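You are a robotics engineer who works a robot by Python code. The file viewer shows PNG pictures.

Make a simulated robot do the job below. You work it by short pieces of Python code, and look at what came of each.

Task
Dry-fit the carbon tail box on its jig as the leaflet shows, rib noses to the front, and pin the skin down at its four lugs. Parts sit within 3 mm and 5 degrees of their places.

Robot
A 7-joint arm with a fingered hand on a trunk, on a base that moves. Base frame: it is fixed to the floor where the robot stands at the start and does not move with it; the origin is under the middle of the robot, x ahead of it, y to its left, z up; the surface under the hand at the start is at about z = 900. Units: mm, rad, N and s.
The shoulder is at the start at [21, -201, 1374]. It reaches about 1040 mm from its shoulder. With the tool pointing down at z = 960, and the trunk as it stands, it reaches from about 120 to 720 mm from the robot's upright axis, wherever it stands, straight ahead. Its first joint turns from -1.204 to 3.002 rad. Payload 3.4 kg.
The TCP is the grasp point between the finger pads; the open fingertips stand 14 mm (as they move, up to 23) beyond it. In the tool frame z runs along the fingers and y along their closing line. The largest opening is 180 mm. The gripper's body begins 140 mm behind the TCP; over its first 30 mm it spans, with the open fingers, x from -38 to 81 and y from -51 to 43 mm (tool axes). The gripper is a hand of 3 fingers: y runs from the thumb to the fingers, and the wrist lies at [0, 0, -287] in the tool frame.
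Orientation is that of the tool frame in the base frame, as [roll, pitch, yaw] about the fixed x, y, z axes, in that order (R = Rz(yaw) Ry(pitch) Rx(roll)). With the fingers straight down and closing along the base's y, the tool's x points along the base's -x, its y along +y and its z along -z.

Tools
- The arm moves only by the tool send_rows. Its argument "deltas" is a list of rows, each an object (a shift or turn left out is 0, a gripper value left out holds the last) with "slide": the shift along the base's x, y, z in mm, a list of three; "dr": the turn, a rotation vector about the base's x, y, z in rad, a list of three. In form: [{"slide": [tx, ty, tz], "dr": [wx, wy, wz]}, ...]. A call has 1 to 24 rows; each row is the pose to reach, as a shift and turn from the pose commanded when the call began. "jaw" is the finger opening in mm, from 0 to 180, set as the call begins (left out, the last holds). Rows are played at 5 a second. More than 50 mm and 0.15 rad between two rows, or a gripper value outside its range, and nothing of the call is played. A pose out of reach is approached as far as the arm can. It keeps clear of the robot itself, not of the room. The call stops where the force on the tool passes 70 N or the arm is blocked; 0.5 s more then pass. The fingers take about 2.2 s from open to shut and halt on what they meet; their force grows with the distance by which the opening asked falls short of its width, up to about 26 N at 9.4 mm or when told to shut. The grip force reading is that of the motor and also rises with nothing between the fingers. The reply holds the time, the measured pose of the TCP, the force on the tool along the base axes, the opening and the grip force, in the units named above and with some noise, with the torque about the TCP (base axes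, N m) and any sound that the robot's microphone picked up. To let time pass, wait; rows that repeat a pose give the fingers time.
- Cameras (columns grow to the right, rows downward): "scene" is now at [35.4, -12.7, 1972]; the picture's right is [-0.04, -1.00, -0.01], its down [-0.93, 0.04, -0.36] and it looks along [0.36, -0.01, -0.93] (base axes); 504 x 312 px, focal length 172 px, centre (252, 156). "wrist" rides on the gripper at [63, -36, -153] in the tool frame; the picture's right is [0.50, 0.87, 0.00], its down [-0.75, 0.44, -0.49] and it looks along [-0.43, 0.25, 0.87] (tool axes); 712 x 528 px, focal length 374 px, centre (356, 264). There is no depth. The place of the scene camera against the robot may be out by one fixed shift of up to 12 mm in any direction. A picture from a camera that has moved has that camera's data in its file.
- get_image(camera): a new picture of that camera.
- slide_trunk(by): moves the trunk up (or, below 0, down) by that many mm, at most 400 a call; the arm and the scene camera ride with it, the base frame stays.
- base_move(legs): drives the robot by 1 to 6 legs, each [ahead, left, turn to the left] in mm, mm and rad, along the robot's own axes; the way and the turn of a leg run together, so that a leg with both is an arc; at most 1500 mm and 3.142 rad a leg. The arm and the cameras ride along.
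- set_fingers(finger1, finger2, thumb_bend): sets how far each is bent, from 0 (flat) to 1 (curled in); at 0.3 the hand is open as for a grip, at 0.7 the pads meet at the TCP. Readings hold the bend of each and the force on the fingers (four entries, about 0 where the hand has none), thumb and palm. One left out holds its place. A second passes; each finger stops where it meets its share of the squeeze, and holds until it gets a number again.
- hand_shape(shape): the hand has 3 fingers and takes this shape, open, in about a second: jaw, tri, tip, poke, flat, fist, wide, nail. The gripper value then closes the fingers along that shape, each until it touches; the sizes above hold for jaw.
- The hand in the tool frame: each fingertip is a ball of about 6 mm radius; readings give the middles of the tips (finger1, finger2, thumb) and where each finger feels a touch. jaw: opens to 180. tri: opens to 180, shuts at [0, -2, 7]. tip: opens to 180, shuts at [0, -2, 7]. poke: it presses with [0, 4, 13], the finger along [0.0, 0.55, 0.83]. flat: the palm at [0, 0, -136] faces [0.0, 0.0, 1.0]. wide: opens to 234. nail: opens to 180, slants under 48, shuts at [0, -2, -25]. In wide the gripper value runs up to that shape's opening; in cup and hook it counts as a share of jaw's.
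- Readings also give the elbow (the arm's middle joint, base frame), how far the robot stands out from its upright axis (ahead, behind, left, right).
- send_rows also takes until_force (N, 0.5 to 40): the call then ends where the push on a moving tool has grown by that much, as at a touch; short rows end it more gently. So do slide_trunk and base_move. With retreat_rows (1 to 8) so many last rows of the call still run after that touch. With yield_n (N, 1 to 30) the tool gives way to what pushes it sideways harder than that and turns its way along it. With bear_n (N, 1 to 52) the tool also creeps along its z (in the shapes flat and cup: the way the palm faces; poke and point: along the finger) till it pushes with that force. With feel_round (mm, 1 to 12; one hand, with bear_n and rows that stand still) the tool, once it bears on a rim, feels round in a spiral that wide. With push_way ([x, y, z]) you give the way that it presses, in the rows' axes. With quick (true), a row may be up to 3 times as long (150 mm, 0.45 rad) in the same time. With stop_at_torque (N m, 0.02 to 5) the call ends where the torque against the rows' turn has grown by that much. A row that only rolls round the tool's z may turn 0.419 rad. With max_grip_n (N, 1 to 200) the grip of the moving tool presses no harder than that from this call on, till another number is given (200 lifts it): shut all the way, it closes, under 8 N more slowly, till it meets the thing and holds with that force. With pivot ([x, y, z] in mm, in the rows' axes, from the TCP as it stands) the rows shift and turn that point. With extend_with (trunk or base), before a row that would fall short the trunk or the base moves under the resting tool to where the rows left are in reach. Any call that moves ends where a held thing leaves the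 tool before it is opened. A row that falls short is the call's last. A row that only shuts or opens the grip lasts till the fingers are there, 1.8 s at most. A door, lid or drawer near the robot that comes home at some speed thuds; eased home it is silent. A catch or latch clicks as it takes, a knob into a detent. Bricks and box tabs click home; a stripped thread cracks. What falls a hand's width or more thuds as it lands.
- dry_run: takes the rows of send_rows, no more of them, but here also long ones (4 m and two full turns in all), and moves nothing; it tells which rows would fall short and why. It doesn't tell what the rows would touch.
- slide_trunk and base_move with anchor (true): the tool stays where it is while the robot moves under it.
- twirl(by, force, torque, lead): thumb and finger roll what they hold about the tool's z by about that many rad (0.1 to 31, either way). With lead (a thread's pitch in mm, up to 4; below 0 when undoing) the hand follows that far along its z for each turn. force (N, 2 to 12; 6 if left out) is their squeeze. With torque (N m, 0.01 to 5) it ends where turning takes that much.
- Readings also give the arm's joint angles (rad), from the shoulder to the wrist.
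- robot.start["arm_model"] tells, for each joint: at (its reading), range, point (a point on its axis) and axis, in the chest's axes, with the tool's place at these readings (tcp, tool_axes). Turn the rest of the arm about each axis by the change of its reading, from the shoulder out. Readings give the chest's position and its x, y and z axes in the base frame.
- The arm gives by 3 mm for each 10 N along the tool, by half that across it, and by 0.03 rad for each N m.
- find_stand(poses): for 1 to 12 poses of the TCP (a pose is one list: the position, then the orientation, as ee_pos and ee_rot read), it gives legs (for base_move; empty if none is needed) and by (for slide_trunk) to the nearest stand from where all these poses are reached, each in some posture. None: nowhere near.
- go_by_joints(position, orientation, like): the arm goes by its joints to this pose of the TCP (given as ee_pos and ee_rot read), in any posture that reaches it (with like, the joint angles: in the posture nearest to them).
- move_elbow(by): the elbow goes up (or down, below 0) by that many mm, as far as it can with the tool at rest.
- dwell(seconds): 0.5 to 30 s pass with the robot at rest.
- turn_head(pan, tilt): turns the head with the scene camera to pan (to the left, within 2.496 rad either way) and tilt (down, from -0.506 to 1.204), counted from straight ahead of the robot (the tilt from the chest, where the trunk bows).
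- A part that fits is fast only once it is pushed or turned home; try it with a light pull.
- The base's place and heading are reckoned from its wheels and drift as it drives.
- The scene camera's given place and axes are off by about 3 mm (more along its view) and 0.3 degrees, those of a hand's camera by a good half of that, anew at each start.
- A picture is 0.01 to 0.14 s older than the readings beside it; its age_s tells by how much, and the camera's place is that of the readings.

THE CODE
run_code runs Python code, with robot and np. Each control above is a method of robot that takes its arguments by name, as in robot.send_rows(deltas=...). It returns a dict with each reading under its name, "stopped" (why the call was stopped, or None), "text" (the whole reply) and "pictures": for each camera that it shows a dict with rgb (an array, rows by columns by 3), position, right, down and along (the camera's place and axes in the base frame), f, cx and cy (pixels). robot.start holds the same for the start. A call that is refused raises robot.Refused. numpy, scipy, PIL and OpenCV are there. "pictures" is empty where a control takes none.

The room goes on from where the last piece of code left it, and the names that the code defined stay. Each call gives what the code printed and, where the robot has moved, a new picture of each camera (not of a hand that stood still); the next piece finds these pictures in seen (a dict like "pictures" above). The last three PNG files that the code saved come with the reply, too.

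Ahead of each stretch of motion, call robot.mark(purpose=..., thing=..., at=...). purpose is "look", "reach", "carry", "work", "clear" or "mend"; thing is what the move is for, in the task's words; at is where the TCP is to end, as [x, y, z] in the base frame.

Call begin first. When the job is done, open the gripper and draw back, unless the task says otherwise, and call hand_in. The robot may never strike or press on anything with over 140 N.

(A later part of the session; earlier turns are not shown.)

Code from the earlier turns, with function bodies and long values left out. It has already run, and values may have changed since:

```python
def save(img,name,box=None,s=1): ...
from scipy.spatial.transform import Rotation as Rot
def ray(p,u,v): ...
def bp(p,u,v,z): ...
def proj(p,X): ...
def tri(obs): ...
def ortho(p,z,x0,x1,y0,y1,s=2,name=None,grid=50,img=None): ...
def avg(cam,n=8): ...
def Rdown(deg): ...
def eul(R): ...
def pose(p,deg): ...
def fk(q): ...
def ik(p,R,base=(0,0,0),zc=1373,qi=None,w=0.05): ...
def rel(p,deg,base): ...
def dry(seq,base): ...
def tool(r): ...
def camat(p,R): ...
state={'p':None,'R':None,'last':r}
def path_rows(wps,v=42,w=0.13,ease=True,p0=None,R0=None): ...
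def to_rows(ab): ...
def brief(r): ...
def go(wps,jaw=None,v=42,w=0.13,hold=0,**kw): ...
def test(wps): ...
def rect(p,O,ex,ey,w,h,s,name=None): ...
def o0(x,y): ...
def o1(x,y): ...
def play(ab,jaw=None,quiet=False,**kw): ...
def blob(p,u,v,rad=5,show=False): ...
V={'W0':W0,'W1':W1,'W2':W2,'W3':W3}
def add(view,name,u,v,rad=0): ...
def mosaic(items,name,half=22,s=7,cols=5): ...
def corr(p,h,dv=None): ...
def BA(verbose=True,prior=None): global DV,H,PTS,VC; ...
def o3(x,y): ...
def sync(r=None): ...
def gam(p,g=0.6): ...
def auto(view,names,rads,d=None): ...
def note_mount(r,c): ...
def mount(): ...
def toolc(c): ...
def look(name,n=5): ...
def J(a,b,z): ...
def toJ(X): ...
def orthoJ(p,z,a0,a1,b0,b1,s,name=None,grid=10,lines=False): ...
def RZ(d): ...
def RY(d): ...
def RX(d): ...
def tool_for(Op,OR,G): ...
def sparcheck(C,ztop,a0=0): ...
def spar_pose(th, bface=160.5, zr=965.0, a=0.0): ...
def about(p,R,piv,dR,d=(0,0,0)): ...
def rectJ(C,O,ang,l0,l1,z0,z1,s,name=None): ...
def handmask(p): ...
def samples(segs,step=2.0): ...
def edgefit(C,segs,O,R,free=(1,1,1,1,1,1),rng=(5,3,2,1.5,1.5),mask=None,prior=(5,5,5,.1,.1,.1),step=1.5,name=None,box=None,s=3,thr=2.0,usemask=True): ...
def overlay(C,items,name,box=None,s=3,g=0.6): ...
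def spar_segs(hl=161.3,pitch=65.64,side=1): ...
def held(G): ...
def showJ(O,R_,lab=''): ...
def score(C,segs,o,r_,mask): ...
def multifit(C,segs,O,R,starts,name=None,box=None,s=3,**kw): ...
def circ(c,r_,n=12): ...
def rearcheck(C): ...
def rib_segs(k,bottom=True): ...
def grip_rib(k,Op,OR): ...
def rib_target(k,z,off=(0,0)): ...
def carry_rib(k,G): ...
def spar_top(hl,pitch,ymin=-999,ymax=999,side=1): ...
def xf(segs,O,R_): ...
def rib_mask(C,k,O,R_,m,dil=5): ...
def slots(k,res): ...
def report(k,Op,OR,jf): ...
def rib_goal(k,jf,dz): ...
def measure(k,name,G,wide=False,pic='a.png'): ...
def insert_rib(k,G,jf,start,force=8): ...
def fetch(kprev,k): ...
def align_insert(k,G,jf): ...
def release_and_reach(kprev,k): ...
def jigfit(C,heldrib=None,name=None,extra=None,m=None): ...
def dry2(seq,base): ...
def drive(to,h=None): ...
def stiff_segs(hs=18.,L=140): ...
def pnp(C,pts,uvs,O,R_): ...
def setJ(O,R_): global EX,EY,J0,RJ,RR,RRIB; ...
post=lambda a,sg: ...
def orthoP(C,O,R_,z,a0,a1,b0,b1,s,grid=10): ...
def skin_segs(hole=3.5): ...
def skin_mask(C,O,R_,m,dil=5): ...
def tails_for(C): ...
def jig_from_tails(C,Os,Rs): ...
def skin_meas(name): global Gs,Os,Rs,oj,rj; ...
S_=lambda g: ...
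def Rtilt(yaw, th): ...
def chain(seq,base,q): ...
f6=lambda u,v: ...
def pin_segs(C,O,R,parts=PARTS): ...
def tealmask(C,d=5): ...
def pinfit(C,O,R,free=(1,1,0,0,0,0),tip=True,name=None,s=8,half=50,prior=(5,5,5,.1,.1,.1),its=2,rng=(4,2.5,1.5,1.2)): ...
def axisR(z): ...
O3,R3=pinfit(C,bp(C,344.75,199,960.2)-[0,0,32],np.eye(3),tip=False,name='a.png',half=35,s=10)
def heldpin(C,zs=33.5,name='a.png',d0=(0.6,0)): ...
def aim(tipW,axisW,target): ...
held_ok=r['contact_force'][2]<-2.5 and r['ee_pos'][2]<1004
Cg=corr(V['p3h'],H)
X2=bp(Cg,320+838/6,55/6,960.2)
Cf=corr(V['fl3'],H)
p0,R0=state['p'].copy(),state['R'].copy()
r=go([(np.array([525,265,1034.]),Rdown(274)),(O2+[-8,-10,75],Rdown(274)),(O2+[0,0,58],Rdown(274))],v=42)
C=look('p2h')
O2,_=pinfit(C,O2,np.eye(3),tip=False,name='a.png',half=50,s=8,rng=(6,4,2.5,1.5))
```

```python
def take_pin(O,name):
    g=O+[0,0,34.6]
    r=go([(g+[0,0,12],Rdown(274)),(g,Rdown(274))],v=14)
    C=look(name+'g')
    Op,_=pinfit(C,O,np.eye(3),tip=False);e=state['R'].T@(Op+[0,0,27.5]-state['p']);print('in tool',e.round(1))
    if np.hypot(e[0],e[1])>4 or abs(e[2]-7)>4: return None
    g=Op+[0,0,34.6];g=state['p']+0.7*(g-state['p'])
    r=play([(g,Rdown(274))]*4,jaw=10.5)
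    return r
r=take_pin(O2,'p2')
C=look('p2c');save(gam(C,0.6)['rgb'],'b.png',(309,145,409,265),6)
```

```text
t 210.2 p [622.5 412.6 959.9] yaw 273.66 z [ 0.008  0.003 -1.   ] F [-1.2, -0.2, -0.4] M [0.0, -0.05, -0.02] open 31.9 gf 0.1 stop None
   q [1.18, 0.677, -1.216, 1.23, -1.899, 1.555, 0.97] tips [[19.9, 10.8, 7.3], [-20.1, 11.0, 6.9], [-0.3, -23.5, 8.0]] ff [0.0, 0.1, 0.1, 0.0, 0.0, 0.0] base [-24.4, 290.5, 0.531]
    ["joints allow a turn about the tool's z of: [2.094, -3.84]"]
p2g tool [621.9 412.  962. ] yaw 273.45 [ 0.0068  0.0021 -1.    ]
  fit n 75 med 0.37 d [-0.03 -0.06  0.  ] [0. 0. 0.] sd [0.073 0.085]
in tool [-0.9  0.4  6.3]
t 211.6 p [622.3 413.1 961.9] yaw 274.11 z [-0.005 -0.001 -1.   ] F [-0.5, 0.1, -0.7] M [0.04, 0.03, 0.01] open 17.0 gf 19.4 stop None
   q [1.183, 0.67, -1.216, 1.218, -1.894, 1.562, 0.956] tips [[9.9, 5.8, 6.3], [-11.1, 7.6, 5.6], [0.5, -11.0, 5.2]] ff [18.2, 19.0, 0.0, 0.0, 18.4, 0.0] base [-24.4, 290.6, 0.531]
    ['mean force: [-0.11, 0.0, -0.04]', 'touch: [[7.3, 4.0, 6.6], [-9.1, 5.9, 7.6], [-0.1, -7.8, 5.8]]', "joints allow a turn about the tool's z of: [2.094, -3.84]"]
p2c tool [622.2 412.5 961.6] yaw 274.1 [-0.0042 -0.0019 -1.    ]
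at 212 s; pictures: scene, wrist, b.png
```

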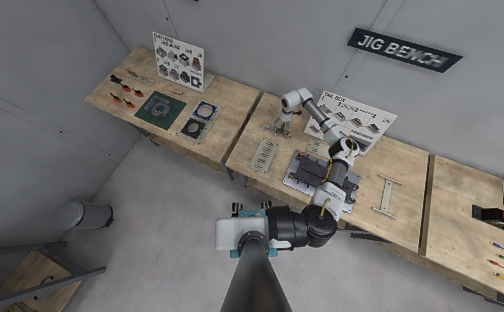

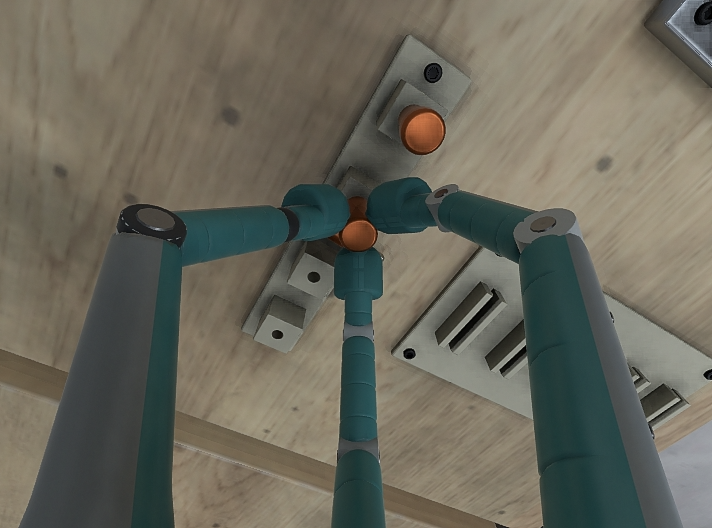

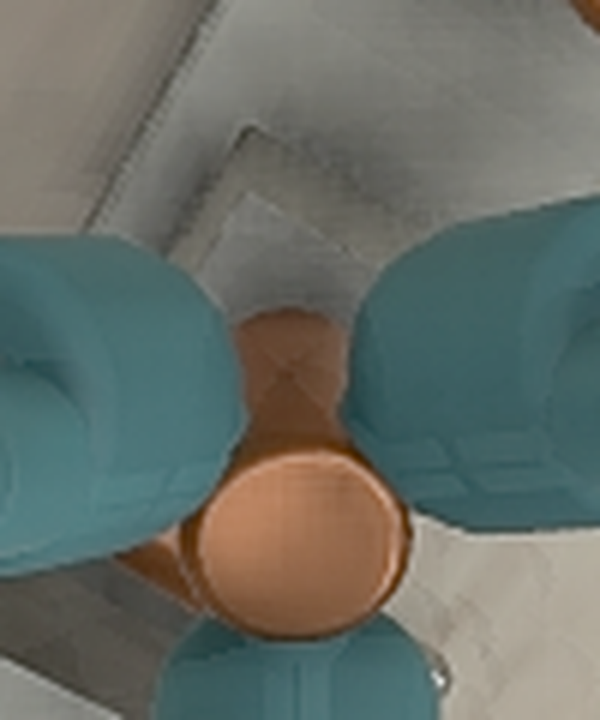

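```python
p0=state['p'].copy()
hov=J(84.9,-175,1037.)
print(hov)
robot.mark(purpose='carry',thing='pin',at=[float(hov[0]),float(hov[1]),1001.])
r=play([(p0+[0,0,z],Rdown(274)) for z in (4,11,20,34)])
if r['opening']>12 and not r['stopped']:
    r=go([(p0+[-12,-10,75],Rdown(274)),(np.array([570,280,1064.]),Rdown(274)),(hov+[10,60,18],Rdown(274)),(hov,Rdown(274))],v=46)
C=look('fr1')
save(gam(C,0.6)['rgb'],'w.png',(306,140,406,260),8)
```

```text
[ 473.18435037 -125.86634478 1037.        ]
t 213.1 p [623.  413.2 993.9] yaw 274.11 z [-0.003 -0.001 -1.   ] F [0.3, -0.1, -0.5] M [-0.01, 0.0, 0.0] open 16.7 gf 17.5 stop None
   q [1.225, 0.681, -1.204, 1.239, -1.874, 1.614, 0.965] tips [[9.9, 5.8, 6.3], [-12.4, 6.7, 6.0], [-0.2, -11.0, 5.2]] ff [15.6, 16.8, 0.0, 0.0, 15.6, 0.0] base [-24.4, 290.5, 0.531]
    ['touch: [[6.9, 5.1, 7.2], [-8.4, 6.3, 6.8], [0.3, -8.1, 6.4]]', "joints allow a turn about the tool's z of: [2.094, -3.84]"]
t 217.3 p [ 473.9 -124.1 1037.1] yaw 274.06 z [ 0.003  0.002 -1.   ] F [-0.3, -1.2, -0.1] M [-0.01, -0.05, -0.02] open 16.8 gf 16.8 stop None
   q [1.051, 2.068, -1.443, 1.836, -1.419, 1.182, 0.218] tips [[9.0, 6.0, 6.5], [-12.4, 6.7, 6.0], [-0.2, -11.0, 5.2]] ff [15.4, 17.1, 0.0, 0.0, 14.3, 0.0] base [-24.4, 290.5, 0.531]
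    ['touch: [[5.9, 4.7, 5.6], [-9.2, 6.3, 6.9], [-0.3, -8.3, 6.6]]', "joints allow a turn about the tool's z of: [2.793, -3.142]"]
fr1 tool [ 473.2 -126.  1037.8] yaw 274.14 [ 0.0032  0.0031 -1.    ]
at 217 s; pictures: scene, wrist, w.png
```

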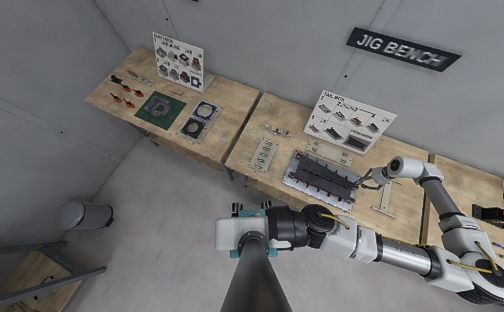

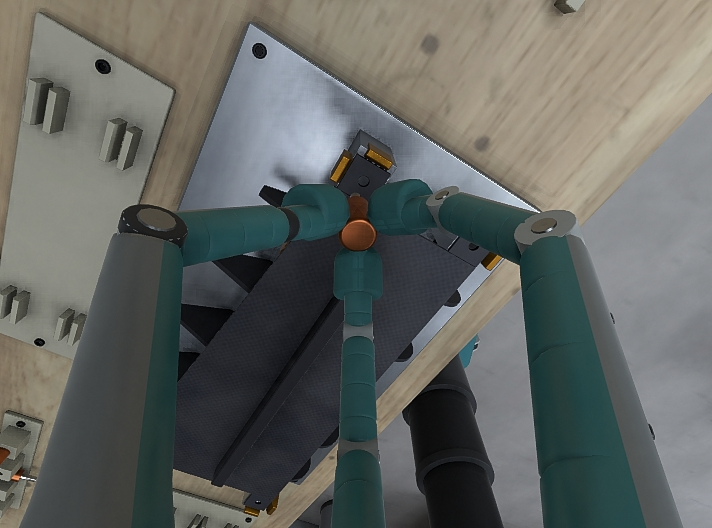

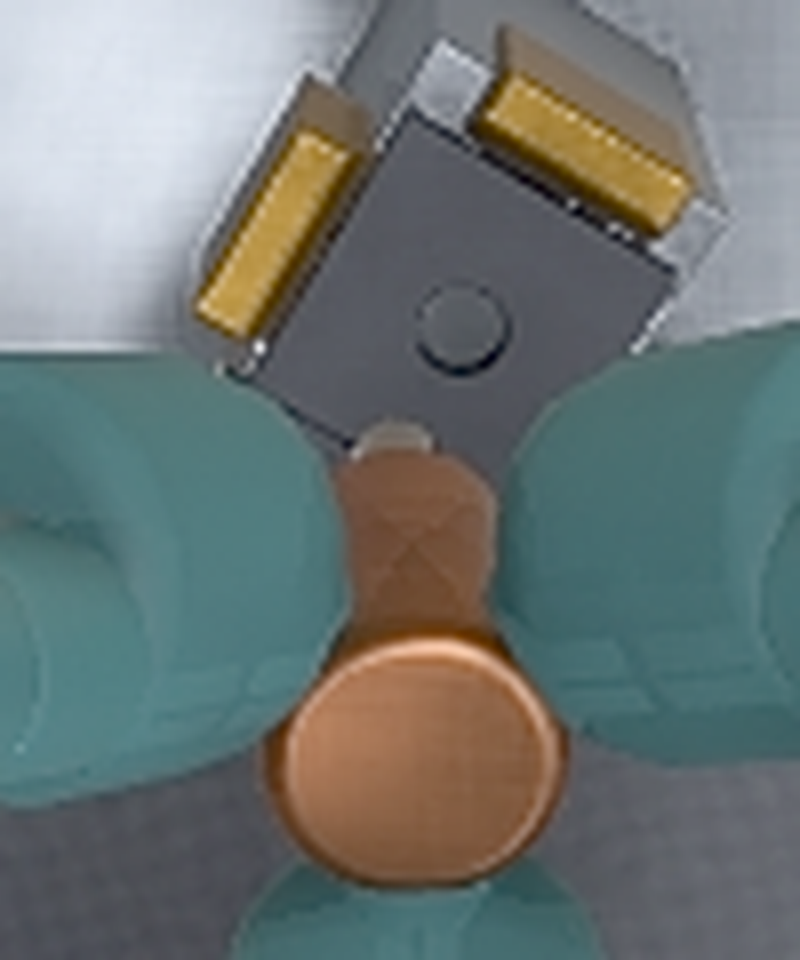

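```python
def pin_from_px(C,tp,hp,zs=33.4):
    p,R=state['p'],state['R']
    def at(u,v,zt):
        d=ray(C,u,v);t=(zt-(C['position']-p)@R[:,2])/(d@R[:,2]);return C['position']+t*d
    T=at(*tp,zs+14.2);Hd=at(*hp,zs-32);ax=(Hd-T)/np.linalg.norm(Hd-T);T=T-2.5*ax
    print('tip',T.round(1),'axis',ax.round(3),'tip in tool',(R.T@(T-p)).round(1))
    return T,ax
tipW,ax=pin_from_px(C,(355.1,197.3),(358.1,235.0))
Gt=state['R'].T@(tipW-state['p']);Ga=state['R'].T@ax
hole=bp(C,363.9,181.1,967.5);print('hole',hole.round(1),'NR',bp(C,473,247,967.5).round(1))
p1,R1=aim(tipW,ax,hole+[0,0,5])
r=go([(p1+[0,0,6],R1),(p1,R1)],v=9,hold=1)
C=look('fr2')
save(gam(C,0.5)['rgb'],'b.png',(329,165,389,225),16)
print('tip pred',(state['p']+state['R']@Gt).round(1),proj(C,state['p']+state['R']@(Gt+2.5*Ga)),'hole px',proj(C,hole))
```

```text
tip [ 475.  -125.2  987.7] axis [-0.046  0.004  0.999] tip in tool [-0.5 -1.7 50.1]
hole [ 471.8 -129.9  967.5] NR [ 386.6 -133.9  967.5]
t 219.0 p [ 472.5 -129.7 1021. ] yaw 274.06 z [-0.04   0.009 -0.999] F [-1.1, 0.8, -0.6] M [0.01, 0.01, 0.03] open 16.1 gf 17.5 stop None
   q [1.035, 2.032, -1.468, 1.785, -1.4, 1.185, 0.188] tips [[9.0, 6.0, 6.5], [-11.5, 7.1, 5.8], [-0.2, -11.0, 5.2]] ff [15.4, 16.9, 0.1, 0.0, 13.7, 0.0] base [-24.4, 290.6, 0.531]
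    ['touch: [[6.4, 5.0, 7.5], [-9.0, 5.3, 7.1], [-0.4, -8.1, 5.7]]', "joints allow a turn about the tool's z of: [2.793, -3.142]"]
fr2 tool [ 473.4 -129.2 1022.4] yaw 274.03 [-0.04    0.0088 -0.9992]
tip pred [ 473.  -128.1  972.3] [355.15198842 197.29270017] hole px [358.35280593 191.19938203]
at 219 s; pictures: scene, wrist, b.png
```

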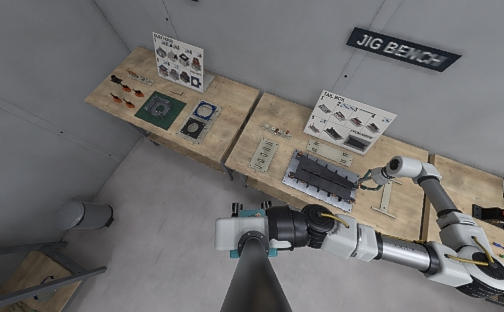

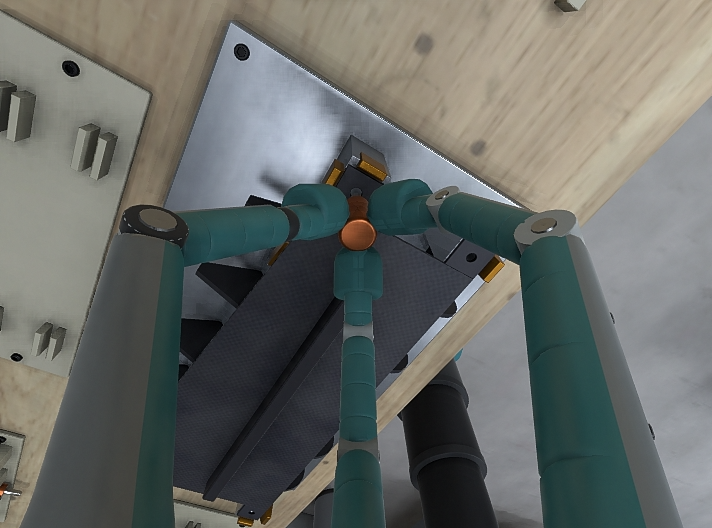

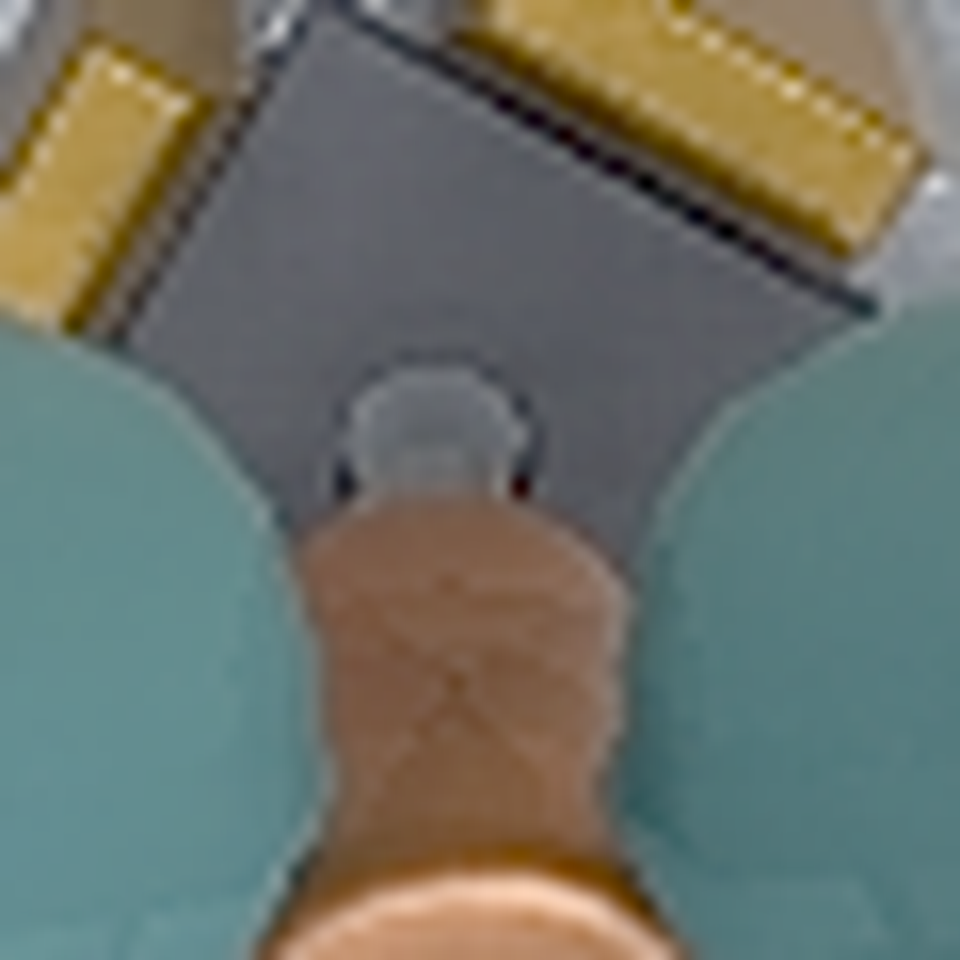

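```python
def enter(hole):
    tipW=state['p']+state['R']@Gt;ax=state['R']@Ga
    print('err',(hole-tipW).round(1))
    p1,R1=aim(tipW,ax,hole+[0,0,3.]);zs=p1[2]-3-16.7
    r=play([(p1,R1),(p1-[0,0,2],R1)]+[(p1-[0,0,z],R1) for z in (5,8,11,14)],until_force=5)
    depth=zs+16.7-r['ee_pos'][2];print('seat z',round(zs,1),'depth',round(depth,1))
    return depth,zs
def press(zs):
    p0,R0=state['p'].copy(),state['R'].copy();D=p0[2]-zs+9.5
    robot.mark(purpose='work',thing='pin',at=[float(p0[0]),float(p0[1]),float(zs)])
    zz=list(np.linspace(0,D,7)[1:])+[D]
    r=play([(p0-[0,0,z],R0) for z in zz],until_force=24)
    return r
hole=bp(C,356.25,193.7,967.5)
depth,zs=enter(hole)
if depth>4.5: r=press(zs)
C=look('fr3');save(gam(C,0.5)['rgb'],'b.png',(309,145,409,265),7)
```

```text
err [-1.1  0.1 -4.8]
t 220.4 p [ 472.  -129.8 1018.4] yaw 274.17 z [-0.047  0.006 -0.999] F [0.3, -0.6, 1.6] M [0.05, 0.02, -0.01] open 16.4 gf 15.2 stop stopped in row 4: the force on the tool changed by as much as was asked; the commanded pose now lies on the row's line, as far along as the tool got
   q [1.026, 2.026, -1.468, 1.782, -1.398, 1.185, 0.188] tips [[8.3, 7.7, 6.3], [-11.5, 7.1, 5.8], [-0.2, -11.0, 5.2]] ff [14.8, 16.7, 0.0, 0.1, 12.6, 0.0] base [-24.4, 290.5, 0.531]
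    ['touch: [[6.1, 5.0, 5.9], [-8.6, 6.0, 5.2], [0.4, -7.5, 5.9]]', "joints allow a turn about the tool's z of: [2.793, -3.142]", "stopped in row 4: the force on the tool changed by as much as was asked; the commanded pose now lies on the row's line, as far along as the tool got"]
seat z 1000.9 depth -0.8
fr3 tool [ 471.4 -129.8 1018.6] yaw 274.16 [-0.048   0.0059 -0.9988]
at 220 s; pictures: scene, wrist, b.png
```

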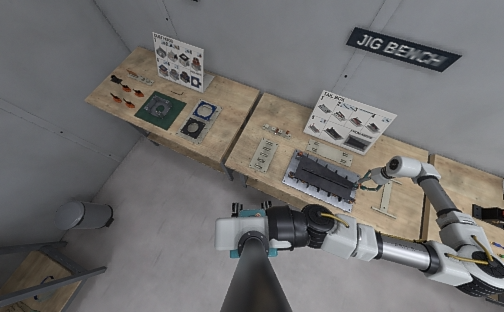

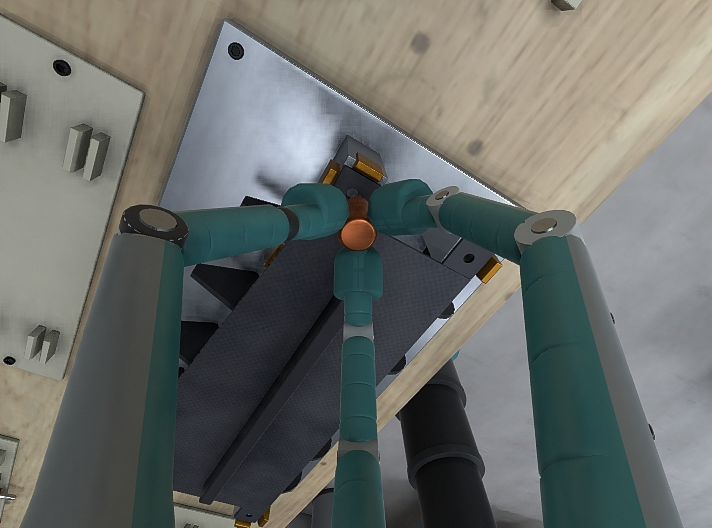

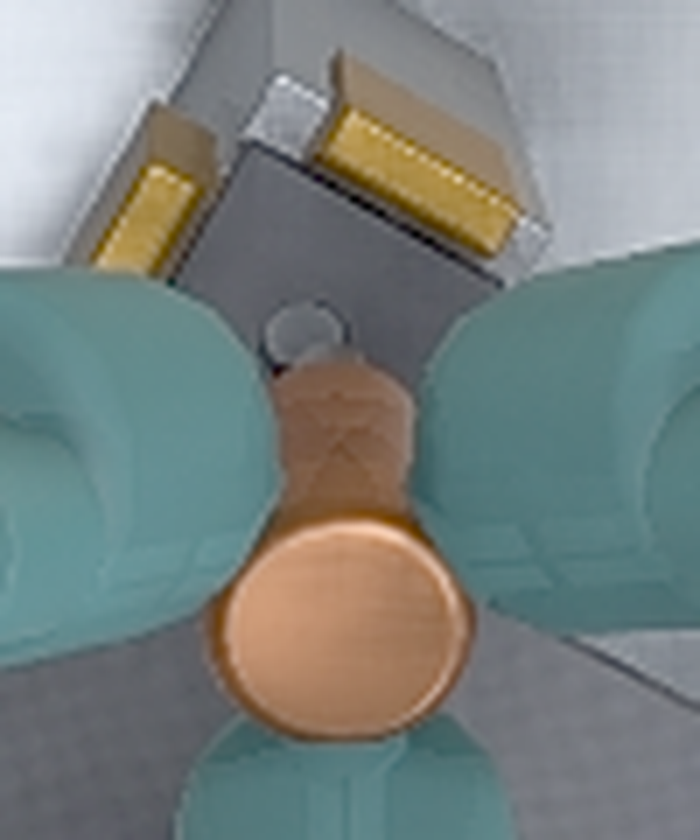

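```python
save(gam(C,0.5)['rgb'],'b.png',(335,178,380,223),20)
tipW=state['p']+state['R']@Gt;print(tipW.round(1),proj(C,state['p']+state['R']@(Gt+2.5*Ga)))
print(bp(C,352.7,193.3,tipW[2]).round(1))
Oq,Rq,tip=heldpin(C)
```

```text
[ 470.7 -128.9  968.5] [355.1226283  197.26913593]
[ 472.5 -129.3  968.5]
  fit n 33 med 0.18 d [0. 0. 0.] [ 0. -0.  0.] sd [0.159 0.115 0.006 0.007]
shoulder [ 469.7 -128.6  985.1] axis [ 0.046 -0.017  0.999] tip [ 469.  -128.3  968.5] head in tool [-0.7  0.1  6. ] tip in tool [-1.2 -0.  50.2]
at 220 s; pictures: b.png, a.png
```

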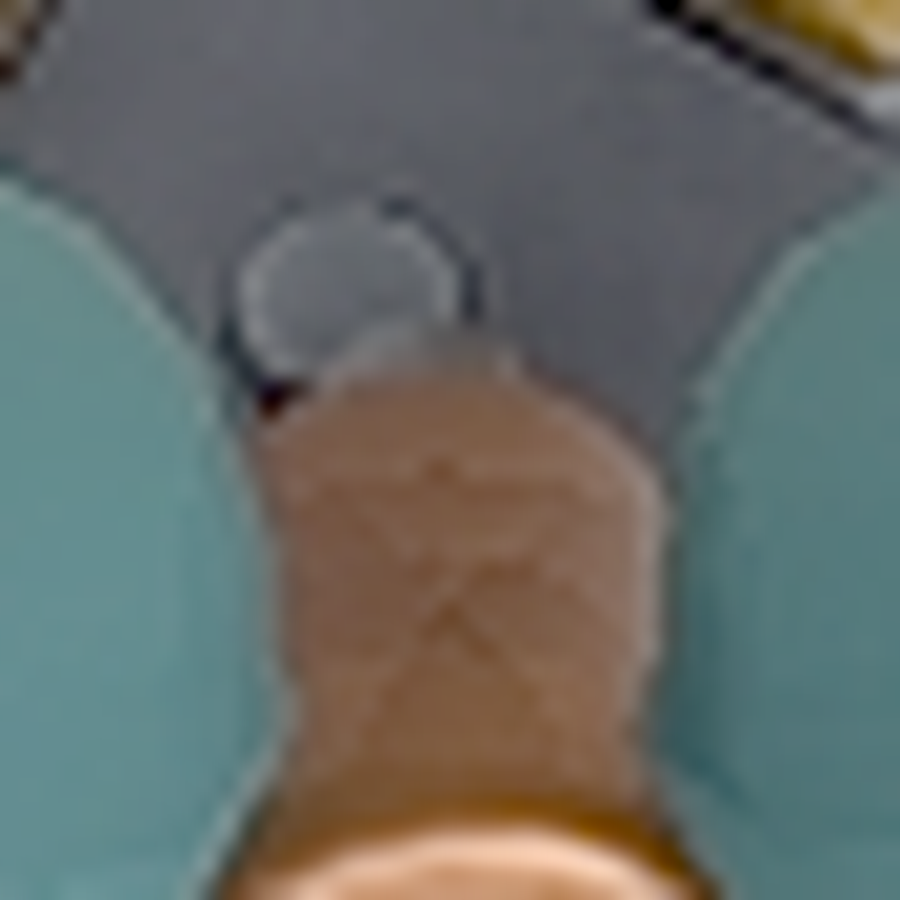

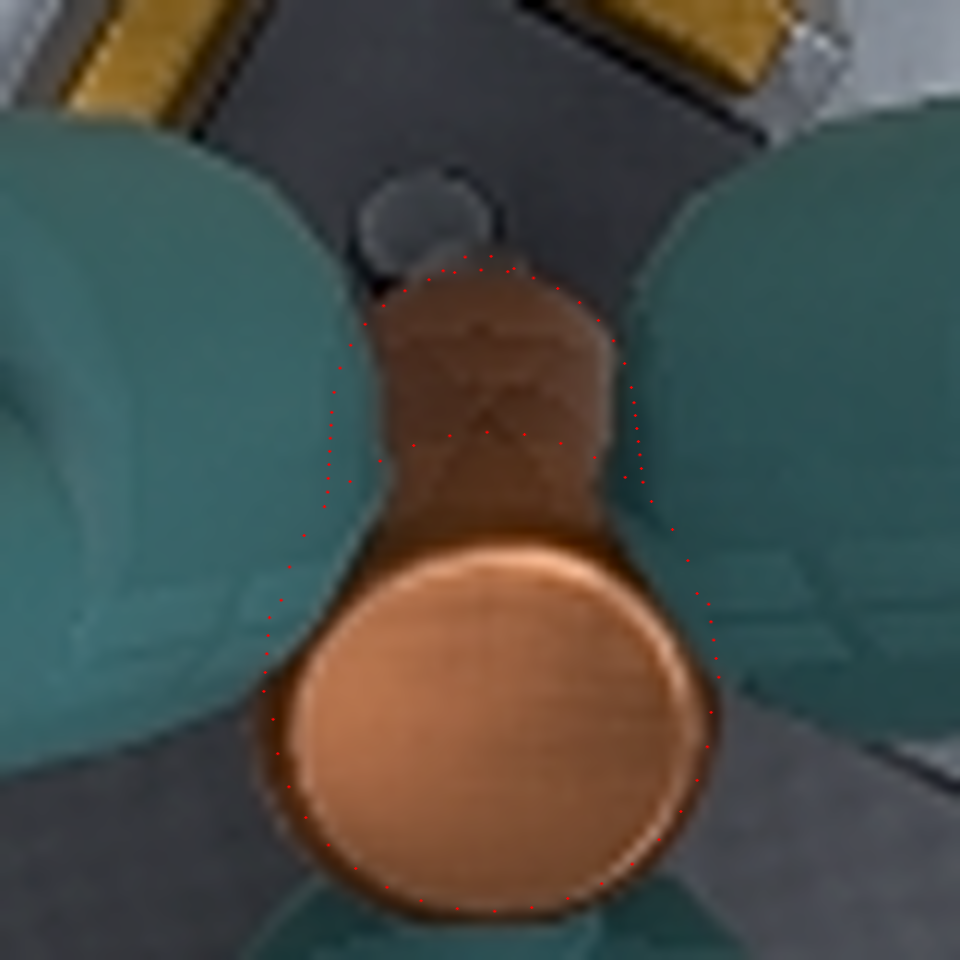

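```python
p0,R0=state['p'].copy(),state['R'].copy()
robot.mark(purpose='mend',thing='pin',at=[float(p0[0]+2.4),float(p0[1]-0.5),1010.])
r=play([(p0+[0.8,-0.2,2.5],R0),(p0+[2.0,-0.5,3.0],R0),(p0+[2.0,-0.5,3.0],R0)])
C=look('fr4');save(gam(C,0.5)['rgb'],'b.png',(335,178,380,223),20)
tipW=state['p']+state['R']@Gt;print(tipW.round(1),proj(C,state['p']+state['R']@(Gt+2.5*Ga)))
```

```text
t 221.1 p [ 474.2 -130.4 1019.9] yaw 274.17 z [-0.047  0.006 -0.999] F [0.1, -0.3, 0.0] M [-0.01, -0.01, 0.02] open 16.1 gf 16.2 stop None
   q [1.026, 2.025, -1.461, 1.777, -1.396, 1.19, 0.185] tips [[9.3, 6.3, 6.3], [-11.5, 7.1, 5.8], [-0.2, -11.0, 5.2]] ff [15.5, 17.0, 0.0, 0.0, 12.9, 0.0] base [-24.4, 290.5, 0.531]
    ['touch: [[5.4, 5.3, 6.7], [-7.9, 5.5, 5.7], [-0.5, -7.8, 6.1]]', "joints allow a turn about the tool's z of: [2.793, -3.142]"]
fr4 tool [ 473.1 -130.6 1021.4] yaw 274.08 [-0.0474  0.0053 -0.9989]
[ 472.4 -129.7  971.3] [355.10034923 197.25642727]
at 221 s; pictures: scene, wrist, b.png
```

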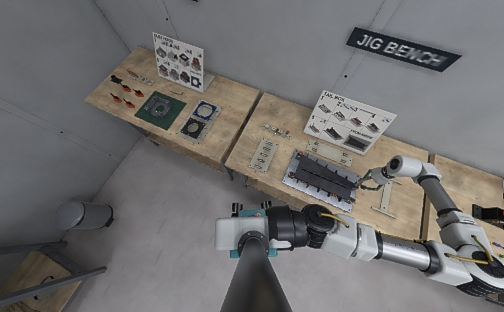

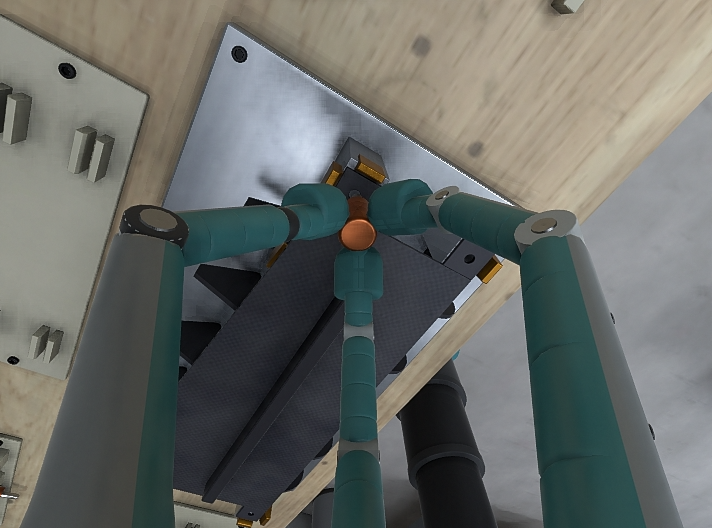

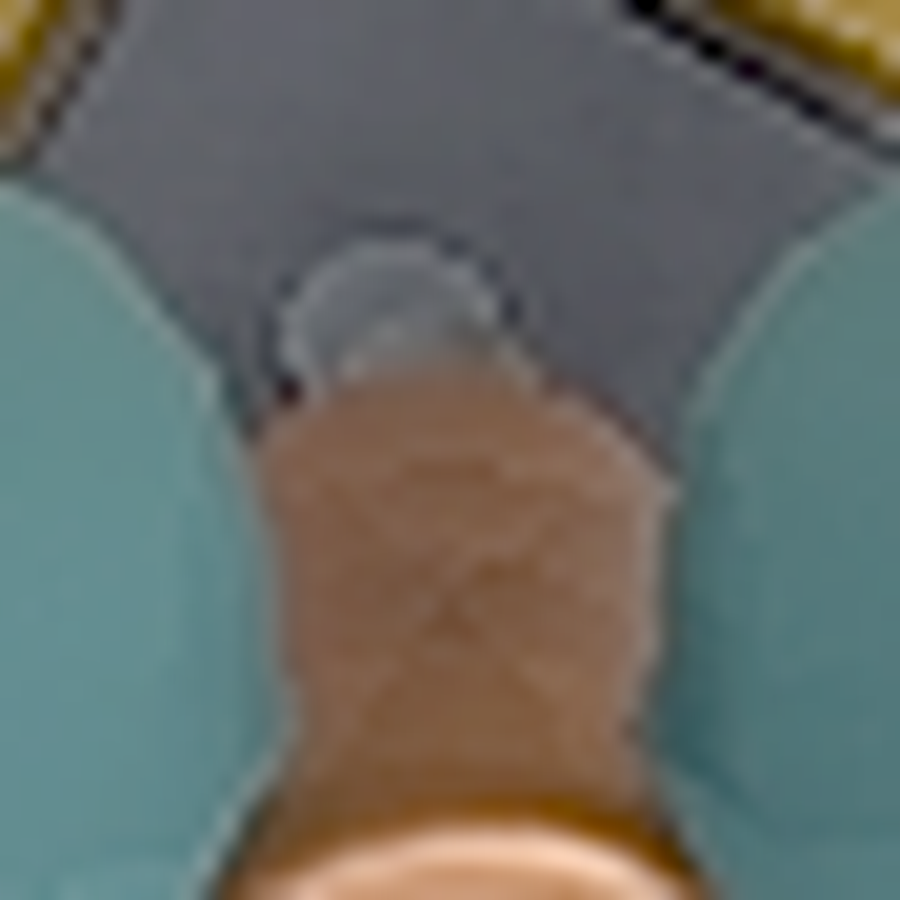

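```python
p0,R0=state['p'].copy(),state['R'].copy();dxy=np.array([0.9,0.6,0])
robot.mark(purpose='carry',thing='pin',at=[float(p0[0]+0.9),float(p0[1]+0.6),1001.])
r=play([(p0+dxy-[0,0,z],R0) for z in (0.5,2.5,5,8,11,14)],until_force=5)
zs=1001.3;depth=zs+16.7-r['ee_pos'][2];print(depth)
if depth>4.5: r=press(zs)
C=look('fr5');save(gam(C,0.5)['rgb'],'b.png',(309,145,409,265),7)
```

```text
t 223.0 p [ 475.2 -130.6 1009. ] yaw 274.17 z [-0.047  0.006 -0.999] F [0.3, 0.3, 2.4] M [0.0, 0.0, -0.02] open 16.1 gf 15.7 stop None
   q [1.018, 2.011, -1.484, 1.766, -1.4, 1.161, 0.188] tips [[9.3, 6.3, 6.3], [-11.5, 7.1, 5.8], [-0.2, -11.0, 5.2]] ff [15.7, 17.2, 0.0, 0.0, 12.9, 0.1] base [-24.4, 290.6, 0.531]
    ['touch: [[5.7, 5.3, 7.1], [-7.6, 5.6, 6.0], [-0.5, -7.7, 6.1]]', "joints allow a turn about the tool's z of: [2.793, -3.142]"]
9.0
t 225.0 p [ 474.4 -130.   999.6] yaw 274.0 z [-0.045  0.006 -0.999] F [-1.7, -0.6, 17.0] M [0.03, 0.05, -0.01] open 17.4 gf 18.7 stop None
   q [1.011, 1.995, -1.504, 1.752, -1.4, 1.133, 0.182] tips [[10.1, 7.5, 6.1], [-11.5, 7.9, 5.7], [-0.2, -10.1, 5.4]] ff [20.3, 21.2, 0.0, 0.0, 19.3, 0.0] base [-24.4, 290.5, 0.531]
    ['touch: [[6.5, 5.5, 6.0], [-8.8, 5.8, 6.3], [-0.1, -7.5, 5.4]]', "joints allow a turn about the tool's z of: [2.793, -3.142]", 'heard: snap']
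fr5 tool [ 474.1 -129.7  999.1] yaw 274.05 [-0.0452  0.0058 -0.999 ]
at 225 s; pictures: scene, wrist, b.png
```

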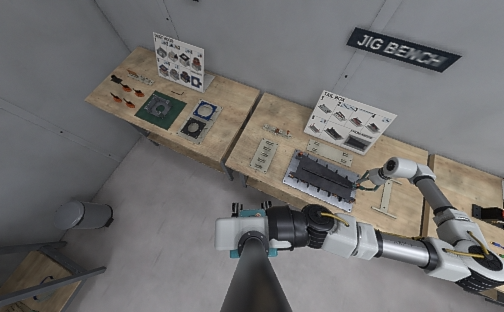

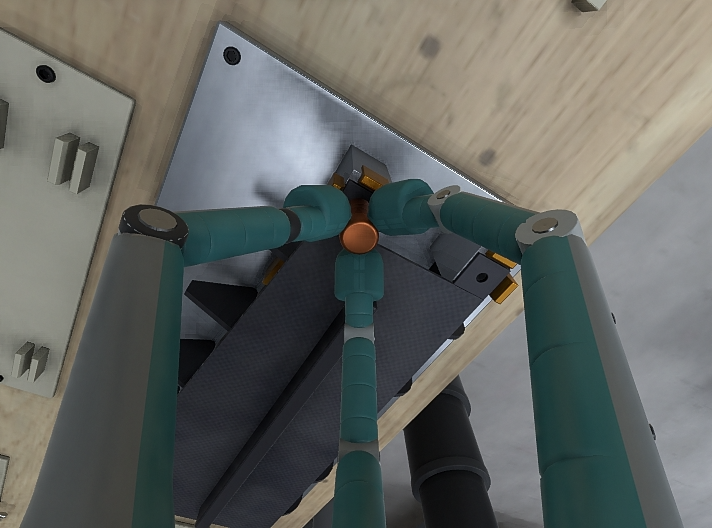

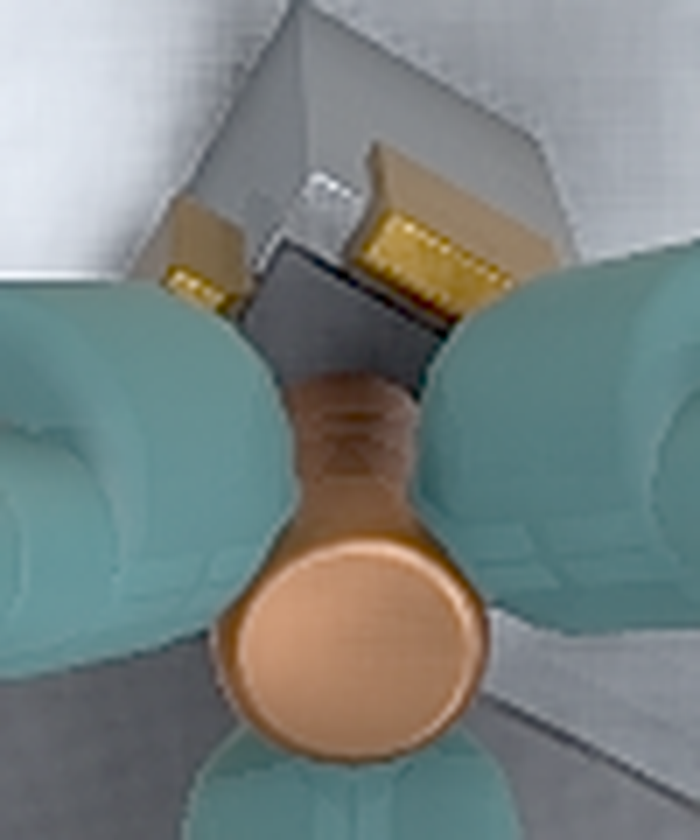

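```python
save(gam(C,0.6)['rgb'],'a.png',(100,150,400,330),4)
save(gam(C,0.6)['rgb'],'b.png',(340,150,640,330),4)
save(gam(C,0.6)['rgb'],'c.png',(290,230,430,528),3.5)
```

```text
at 225 s; pictures: a.png, b.png, c.png
```

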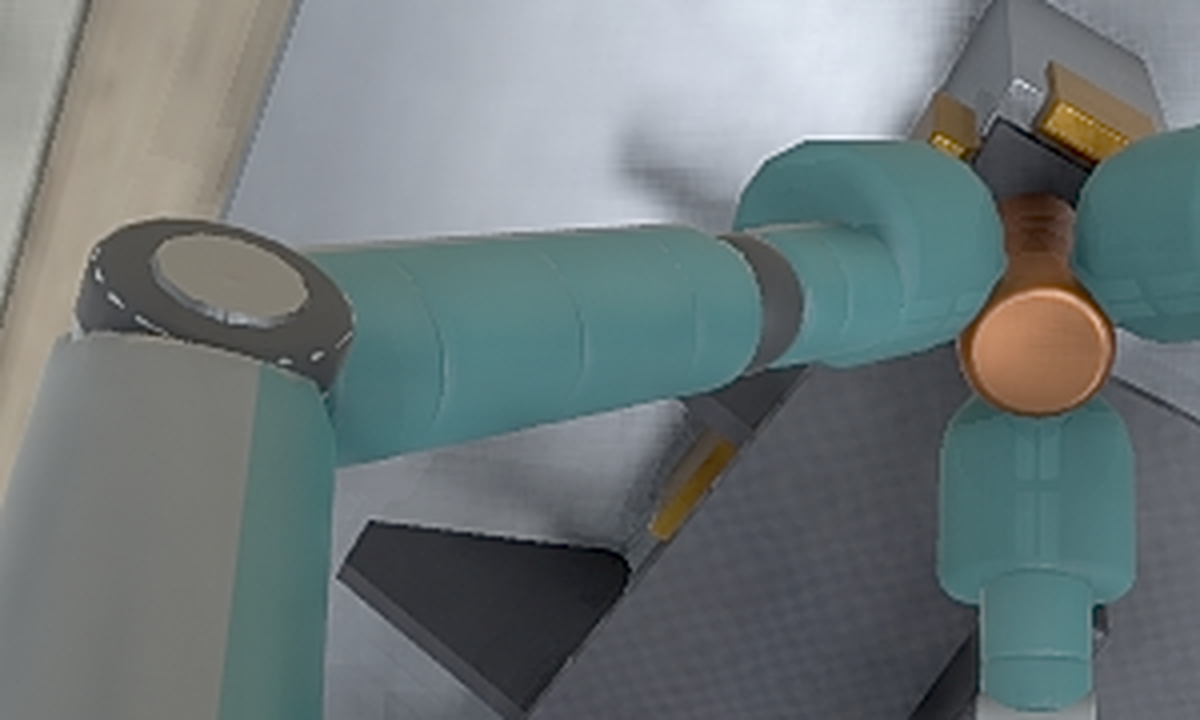

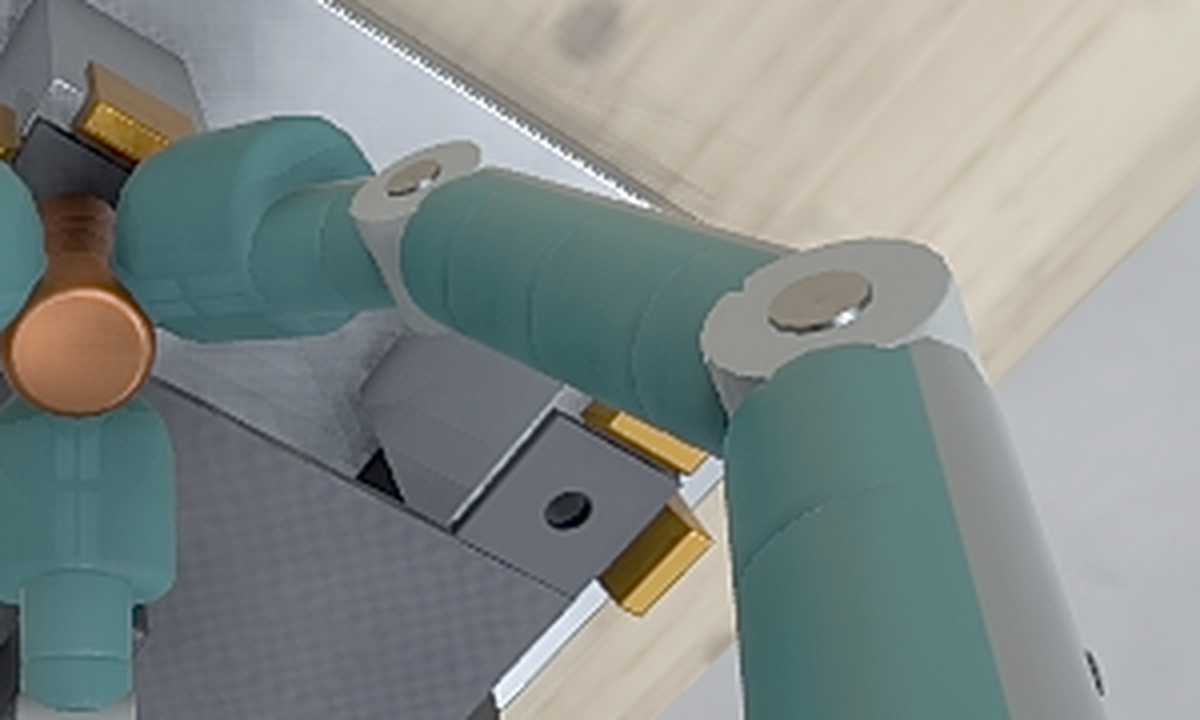

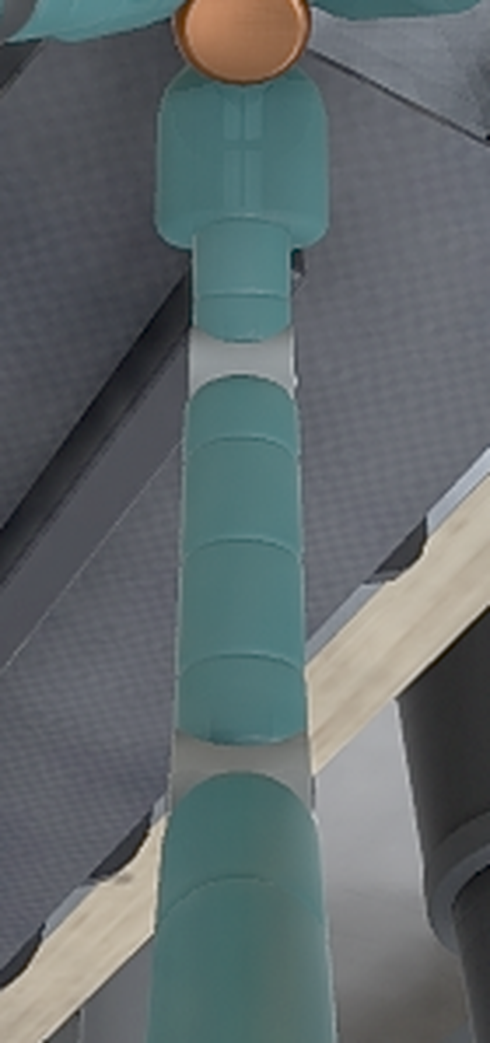

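```python
p,R=state['p'],state['R']
def onplane(u,v,ang,off):
    # finger plane through tool z at azimuth ang (deg), shifted by off toward the camera
    e=np.array([np.cos(np.radians(ang)),np.sin(np.radians(ang)),0]);n=np.array([-e[1],e[0],0])
    c=R.T@(C['position']-p);d=R.T@ray(C,u,v);n=n*np.sign(n@c)
    t=(off-c@n)/(d@n);X=c+t*d;return np.array([X@e,X[2]]).round(1)
for off in (6,7,8,9):
    print(off,'F1 dist',onplane(340+415/4,150+177/4,33,off),'F1 mid',onplane(340+820/4,150+300/4,33,off+1),'T mid',onplane(100+230/4,150+275/4,-90,off+1))
print('T dist',onplane(100+770/4,150+300/4,-90,0),'T ballish',onplane(100+960/4,150+270/4,-90,0))
print('T wheel', [onplane(100+u/4,150+v/4,-90,10) for u,v in [(735,215),(800,150),(880,200),(905,270)]])
print('F1 wheel', [onplane(340+u/4,150+v/4,33,10) for u,v in [(372,172),(320,122),(255,165),(235,230)]])
c=R.T@(C['position']-p)
for nm,u0,u1,v in [('wheel',290+157/3.5,290+329/3.5,230+170/3.5),('distal',290+192/3.5,290+292/3.5,230+280/3.5),('djoint',290+189/3.5,290+295/3.5,230+360/3.5),('mjoint',290+172/3.5,290+313/3.5,230+765/3.5)]:
    d=R.T@ray(C,(u0+u1)/2,v);print(nm,'px w',round(u1-u0,1),'dir',d.round(3))
```

```text
6 F1 dist [ 39.4 -14. ] F1 mid [ 56.6 -63.1] T mid [ 59.8 -68.7]
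7 F1 dist [ 39.2 -16.4] F1 mid [ 56.1 -64.6] T mid [ 59.4 -70.3]
8 F1 dist [ 39.1 -18.8] F1 mid [ 55.7 -66.2] T mid [ 58.9 -71.8]
9 F1 dist [ 38.9 -21.2] F1 mid [ 55.2 -67.8] T mid [ 58.5 -73.3]
T dist [ 28.7 -22.8] T ballish [9.7 7.3]
T wheel [array([ 35.1, -32.3]), array([ 32.2, -10.6]), array([ 23.3, -12.3]), array([ 19.5, -25.4])]
F1 wheel [array([ 35.7, -18.1]), array([33.6,  0.5]), array([25.8, -2.8]), array([ 22.1, -16.8])]
wheel px w 49.1 dir [-0.452  0.271  0.85 ]
distal px w 28.6 dir [-0.512  0.305  0.803]
djoint px w 30.3 dir [-0.552  0.329  0.766]
mjoint px w 40.3 dir [-0.713  0.421  0.562]
at 225 s; pictures: none, as the robot has not moved
```

```python
def Rlean(yaw,az,th):
    """hand at yaw, wrist leaning th degrees toward azimuth az"""
    a=np.radians(az);u=np.array([np.cos(a),np.sin(a),0]);axis=np.cross([0,0,1.],u)
    return Rot.from_rotvec(axis*np.radians(th)).as_matrix()@Rdown(yaw)
base=tuple(state['last']['robot x, y, heading'])
qp=np.array([1.183,0.67,-1.216,1.218,-1.894,1.562,0.956])
NL=(367,222,1008);NR=(387,-134,1008)
q=chain([('tip0',(590,438,960),Rlean(320,175,10)),('tip',(590,438,918),Rlean(355,175,20))],base,qp)
q1=chain([('mid',(570,410,945),Rlean(310,130,20)),('lay',(565,400,915),Rlean(265,85,20)),('mid',(565,380,950),Rlean(310,265,15)),('grip',(565,365,915),Rlean(355,265,50))],base,q)
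print('NL wrist +y')
chain([('up',(520,330,1000),Rlean(355,265,10)),('NL',NL,Rlean(355,85,40))],base,q1)
chain([('NL',NL,Rlean(320,50,40)),('NL',NL,Rlean(274,4,40)),('NL',NL,Rlean(230,320,40)),('NL',NL,Rlean(200,290,40))],base,q1)
print('NL other way')
chain([('NL',NL,Rlean(385,115,40)),('NL',NL,Rlean(410,140,40))],base,q1)
print('NR')
chain([('up',(520,330,1060),Rlean(330,240,10)),('mid',(450,100,1070),Rlean(270,0,15)),('NR',NR,Rlean(230,320,40)),('NR',NR,Rlean(200,290,40)),('NR',NR,Rlean(180,270,40))],base,q1)
chain([('mid',(450,100,1070),Rlean(355,85,15)),('NR',NR,Rlean(355,85,40))],base,q1)
```

```text
tip0     [ 1.19  0.67 -1.29  1.43 -2.04  1.52  0.39] err 0.00 margin 0.48 j6
   tip      [ 1.16  0.66 -1.39  1.53 -2.24  1.45 -0.06] err 0.00 margin 0.56 j6
   mid      [ 1.22  0.57 -1.4   1.41 -2.13  1.72  0.65] err 0.00 margin 0.29 j6
   lay      [ 1.18  0.47 -1.34  1.09 -2.02  1.77  1.21] err 0.00 margin 0.23 j6
   mid      [ 0.96  0.96 -1.11  1.59 -1.8   1.28  0.37] err 0.00 margin 0.73 j6
   grip     [ 0.28  1.09 -0.72  1.56 -1.17  0.63 -1.22] err 0.00 margin 0.96 j4
NL wrist +y
   up       [ 0.87  1.04 -0.92  1.81 -1.83  1.5  -0.32] err 0.00 margin 0.51 j6
   NL       [ 1.36  0.75 -1.74  1.9  -1.65  2.01  0.26] err 0.00 margin 0.00 j6
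   NL       [ 1.17  0.89 -1.47  1.72 -1.5   2.01  0.55] err 0.00 margin 0.00 j6
   NL       [ 1.04  1.16 -1.37  1.69 -1.23  1.71  0.97] err 0.00 margin 0.30 j6
   NL       [ 0.93  1.51 -1.43  1.89 -1.    1.17  1.32] err 0.00 margin 0.62 j4
   NL       [ 0.91  1.74 -1.58  2.11 -0.93  0.71  1.57] err 0.00 margin 0.40 j4
NL other way
   NL       [ 1.44  0.67 -1.86  2.13 -1.84  2.01  0.04] err 0.00 margin 0.00 j6
   NL       [ 1.48  0.65 -1.95  2.35 -2.04  2.01 -0.16] err 0.00 margin 0.00 j6
NR
   up       [ 0.98  1.05 -0.9   1.89 -1.83  1.62  0.2 ] err 0.00 margin 0.39 j6
   mid      [ 0.88  1.57 -0.99  1.89 -1.41  1.63  0.85] err 0.00 margin 0.37 j6
   NR       [ 0.77  1.86 -1.63  1.34 -0.74  1.49  0.37] err 0.00 margin 0.51 j6
   NR       [ 0.9   2.01 -1.89  1.45 -0.46  1.28  0.57] err 0.00 margin 0.55 j2
   NR       [ 1.01  2.14 -2.02  1.58 -0.35  1.09  0.74] err 0.00 margin 0.42 j2
   mid      [-0.4   2.19 -0.04  2.1  -1.36  1.12 -0.36] err 0.00 margin 0.37 j2
   NR       [-0.51  2.23 -0.47  2.15 -1.77  1.08 -0.19] err 0.00 margin 0.33 j2
at 225 s; pictures: none, as the robot has not moved
```

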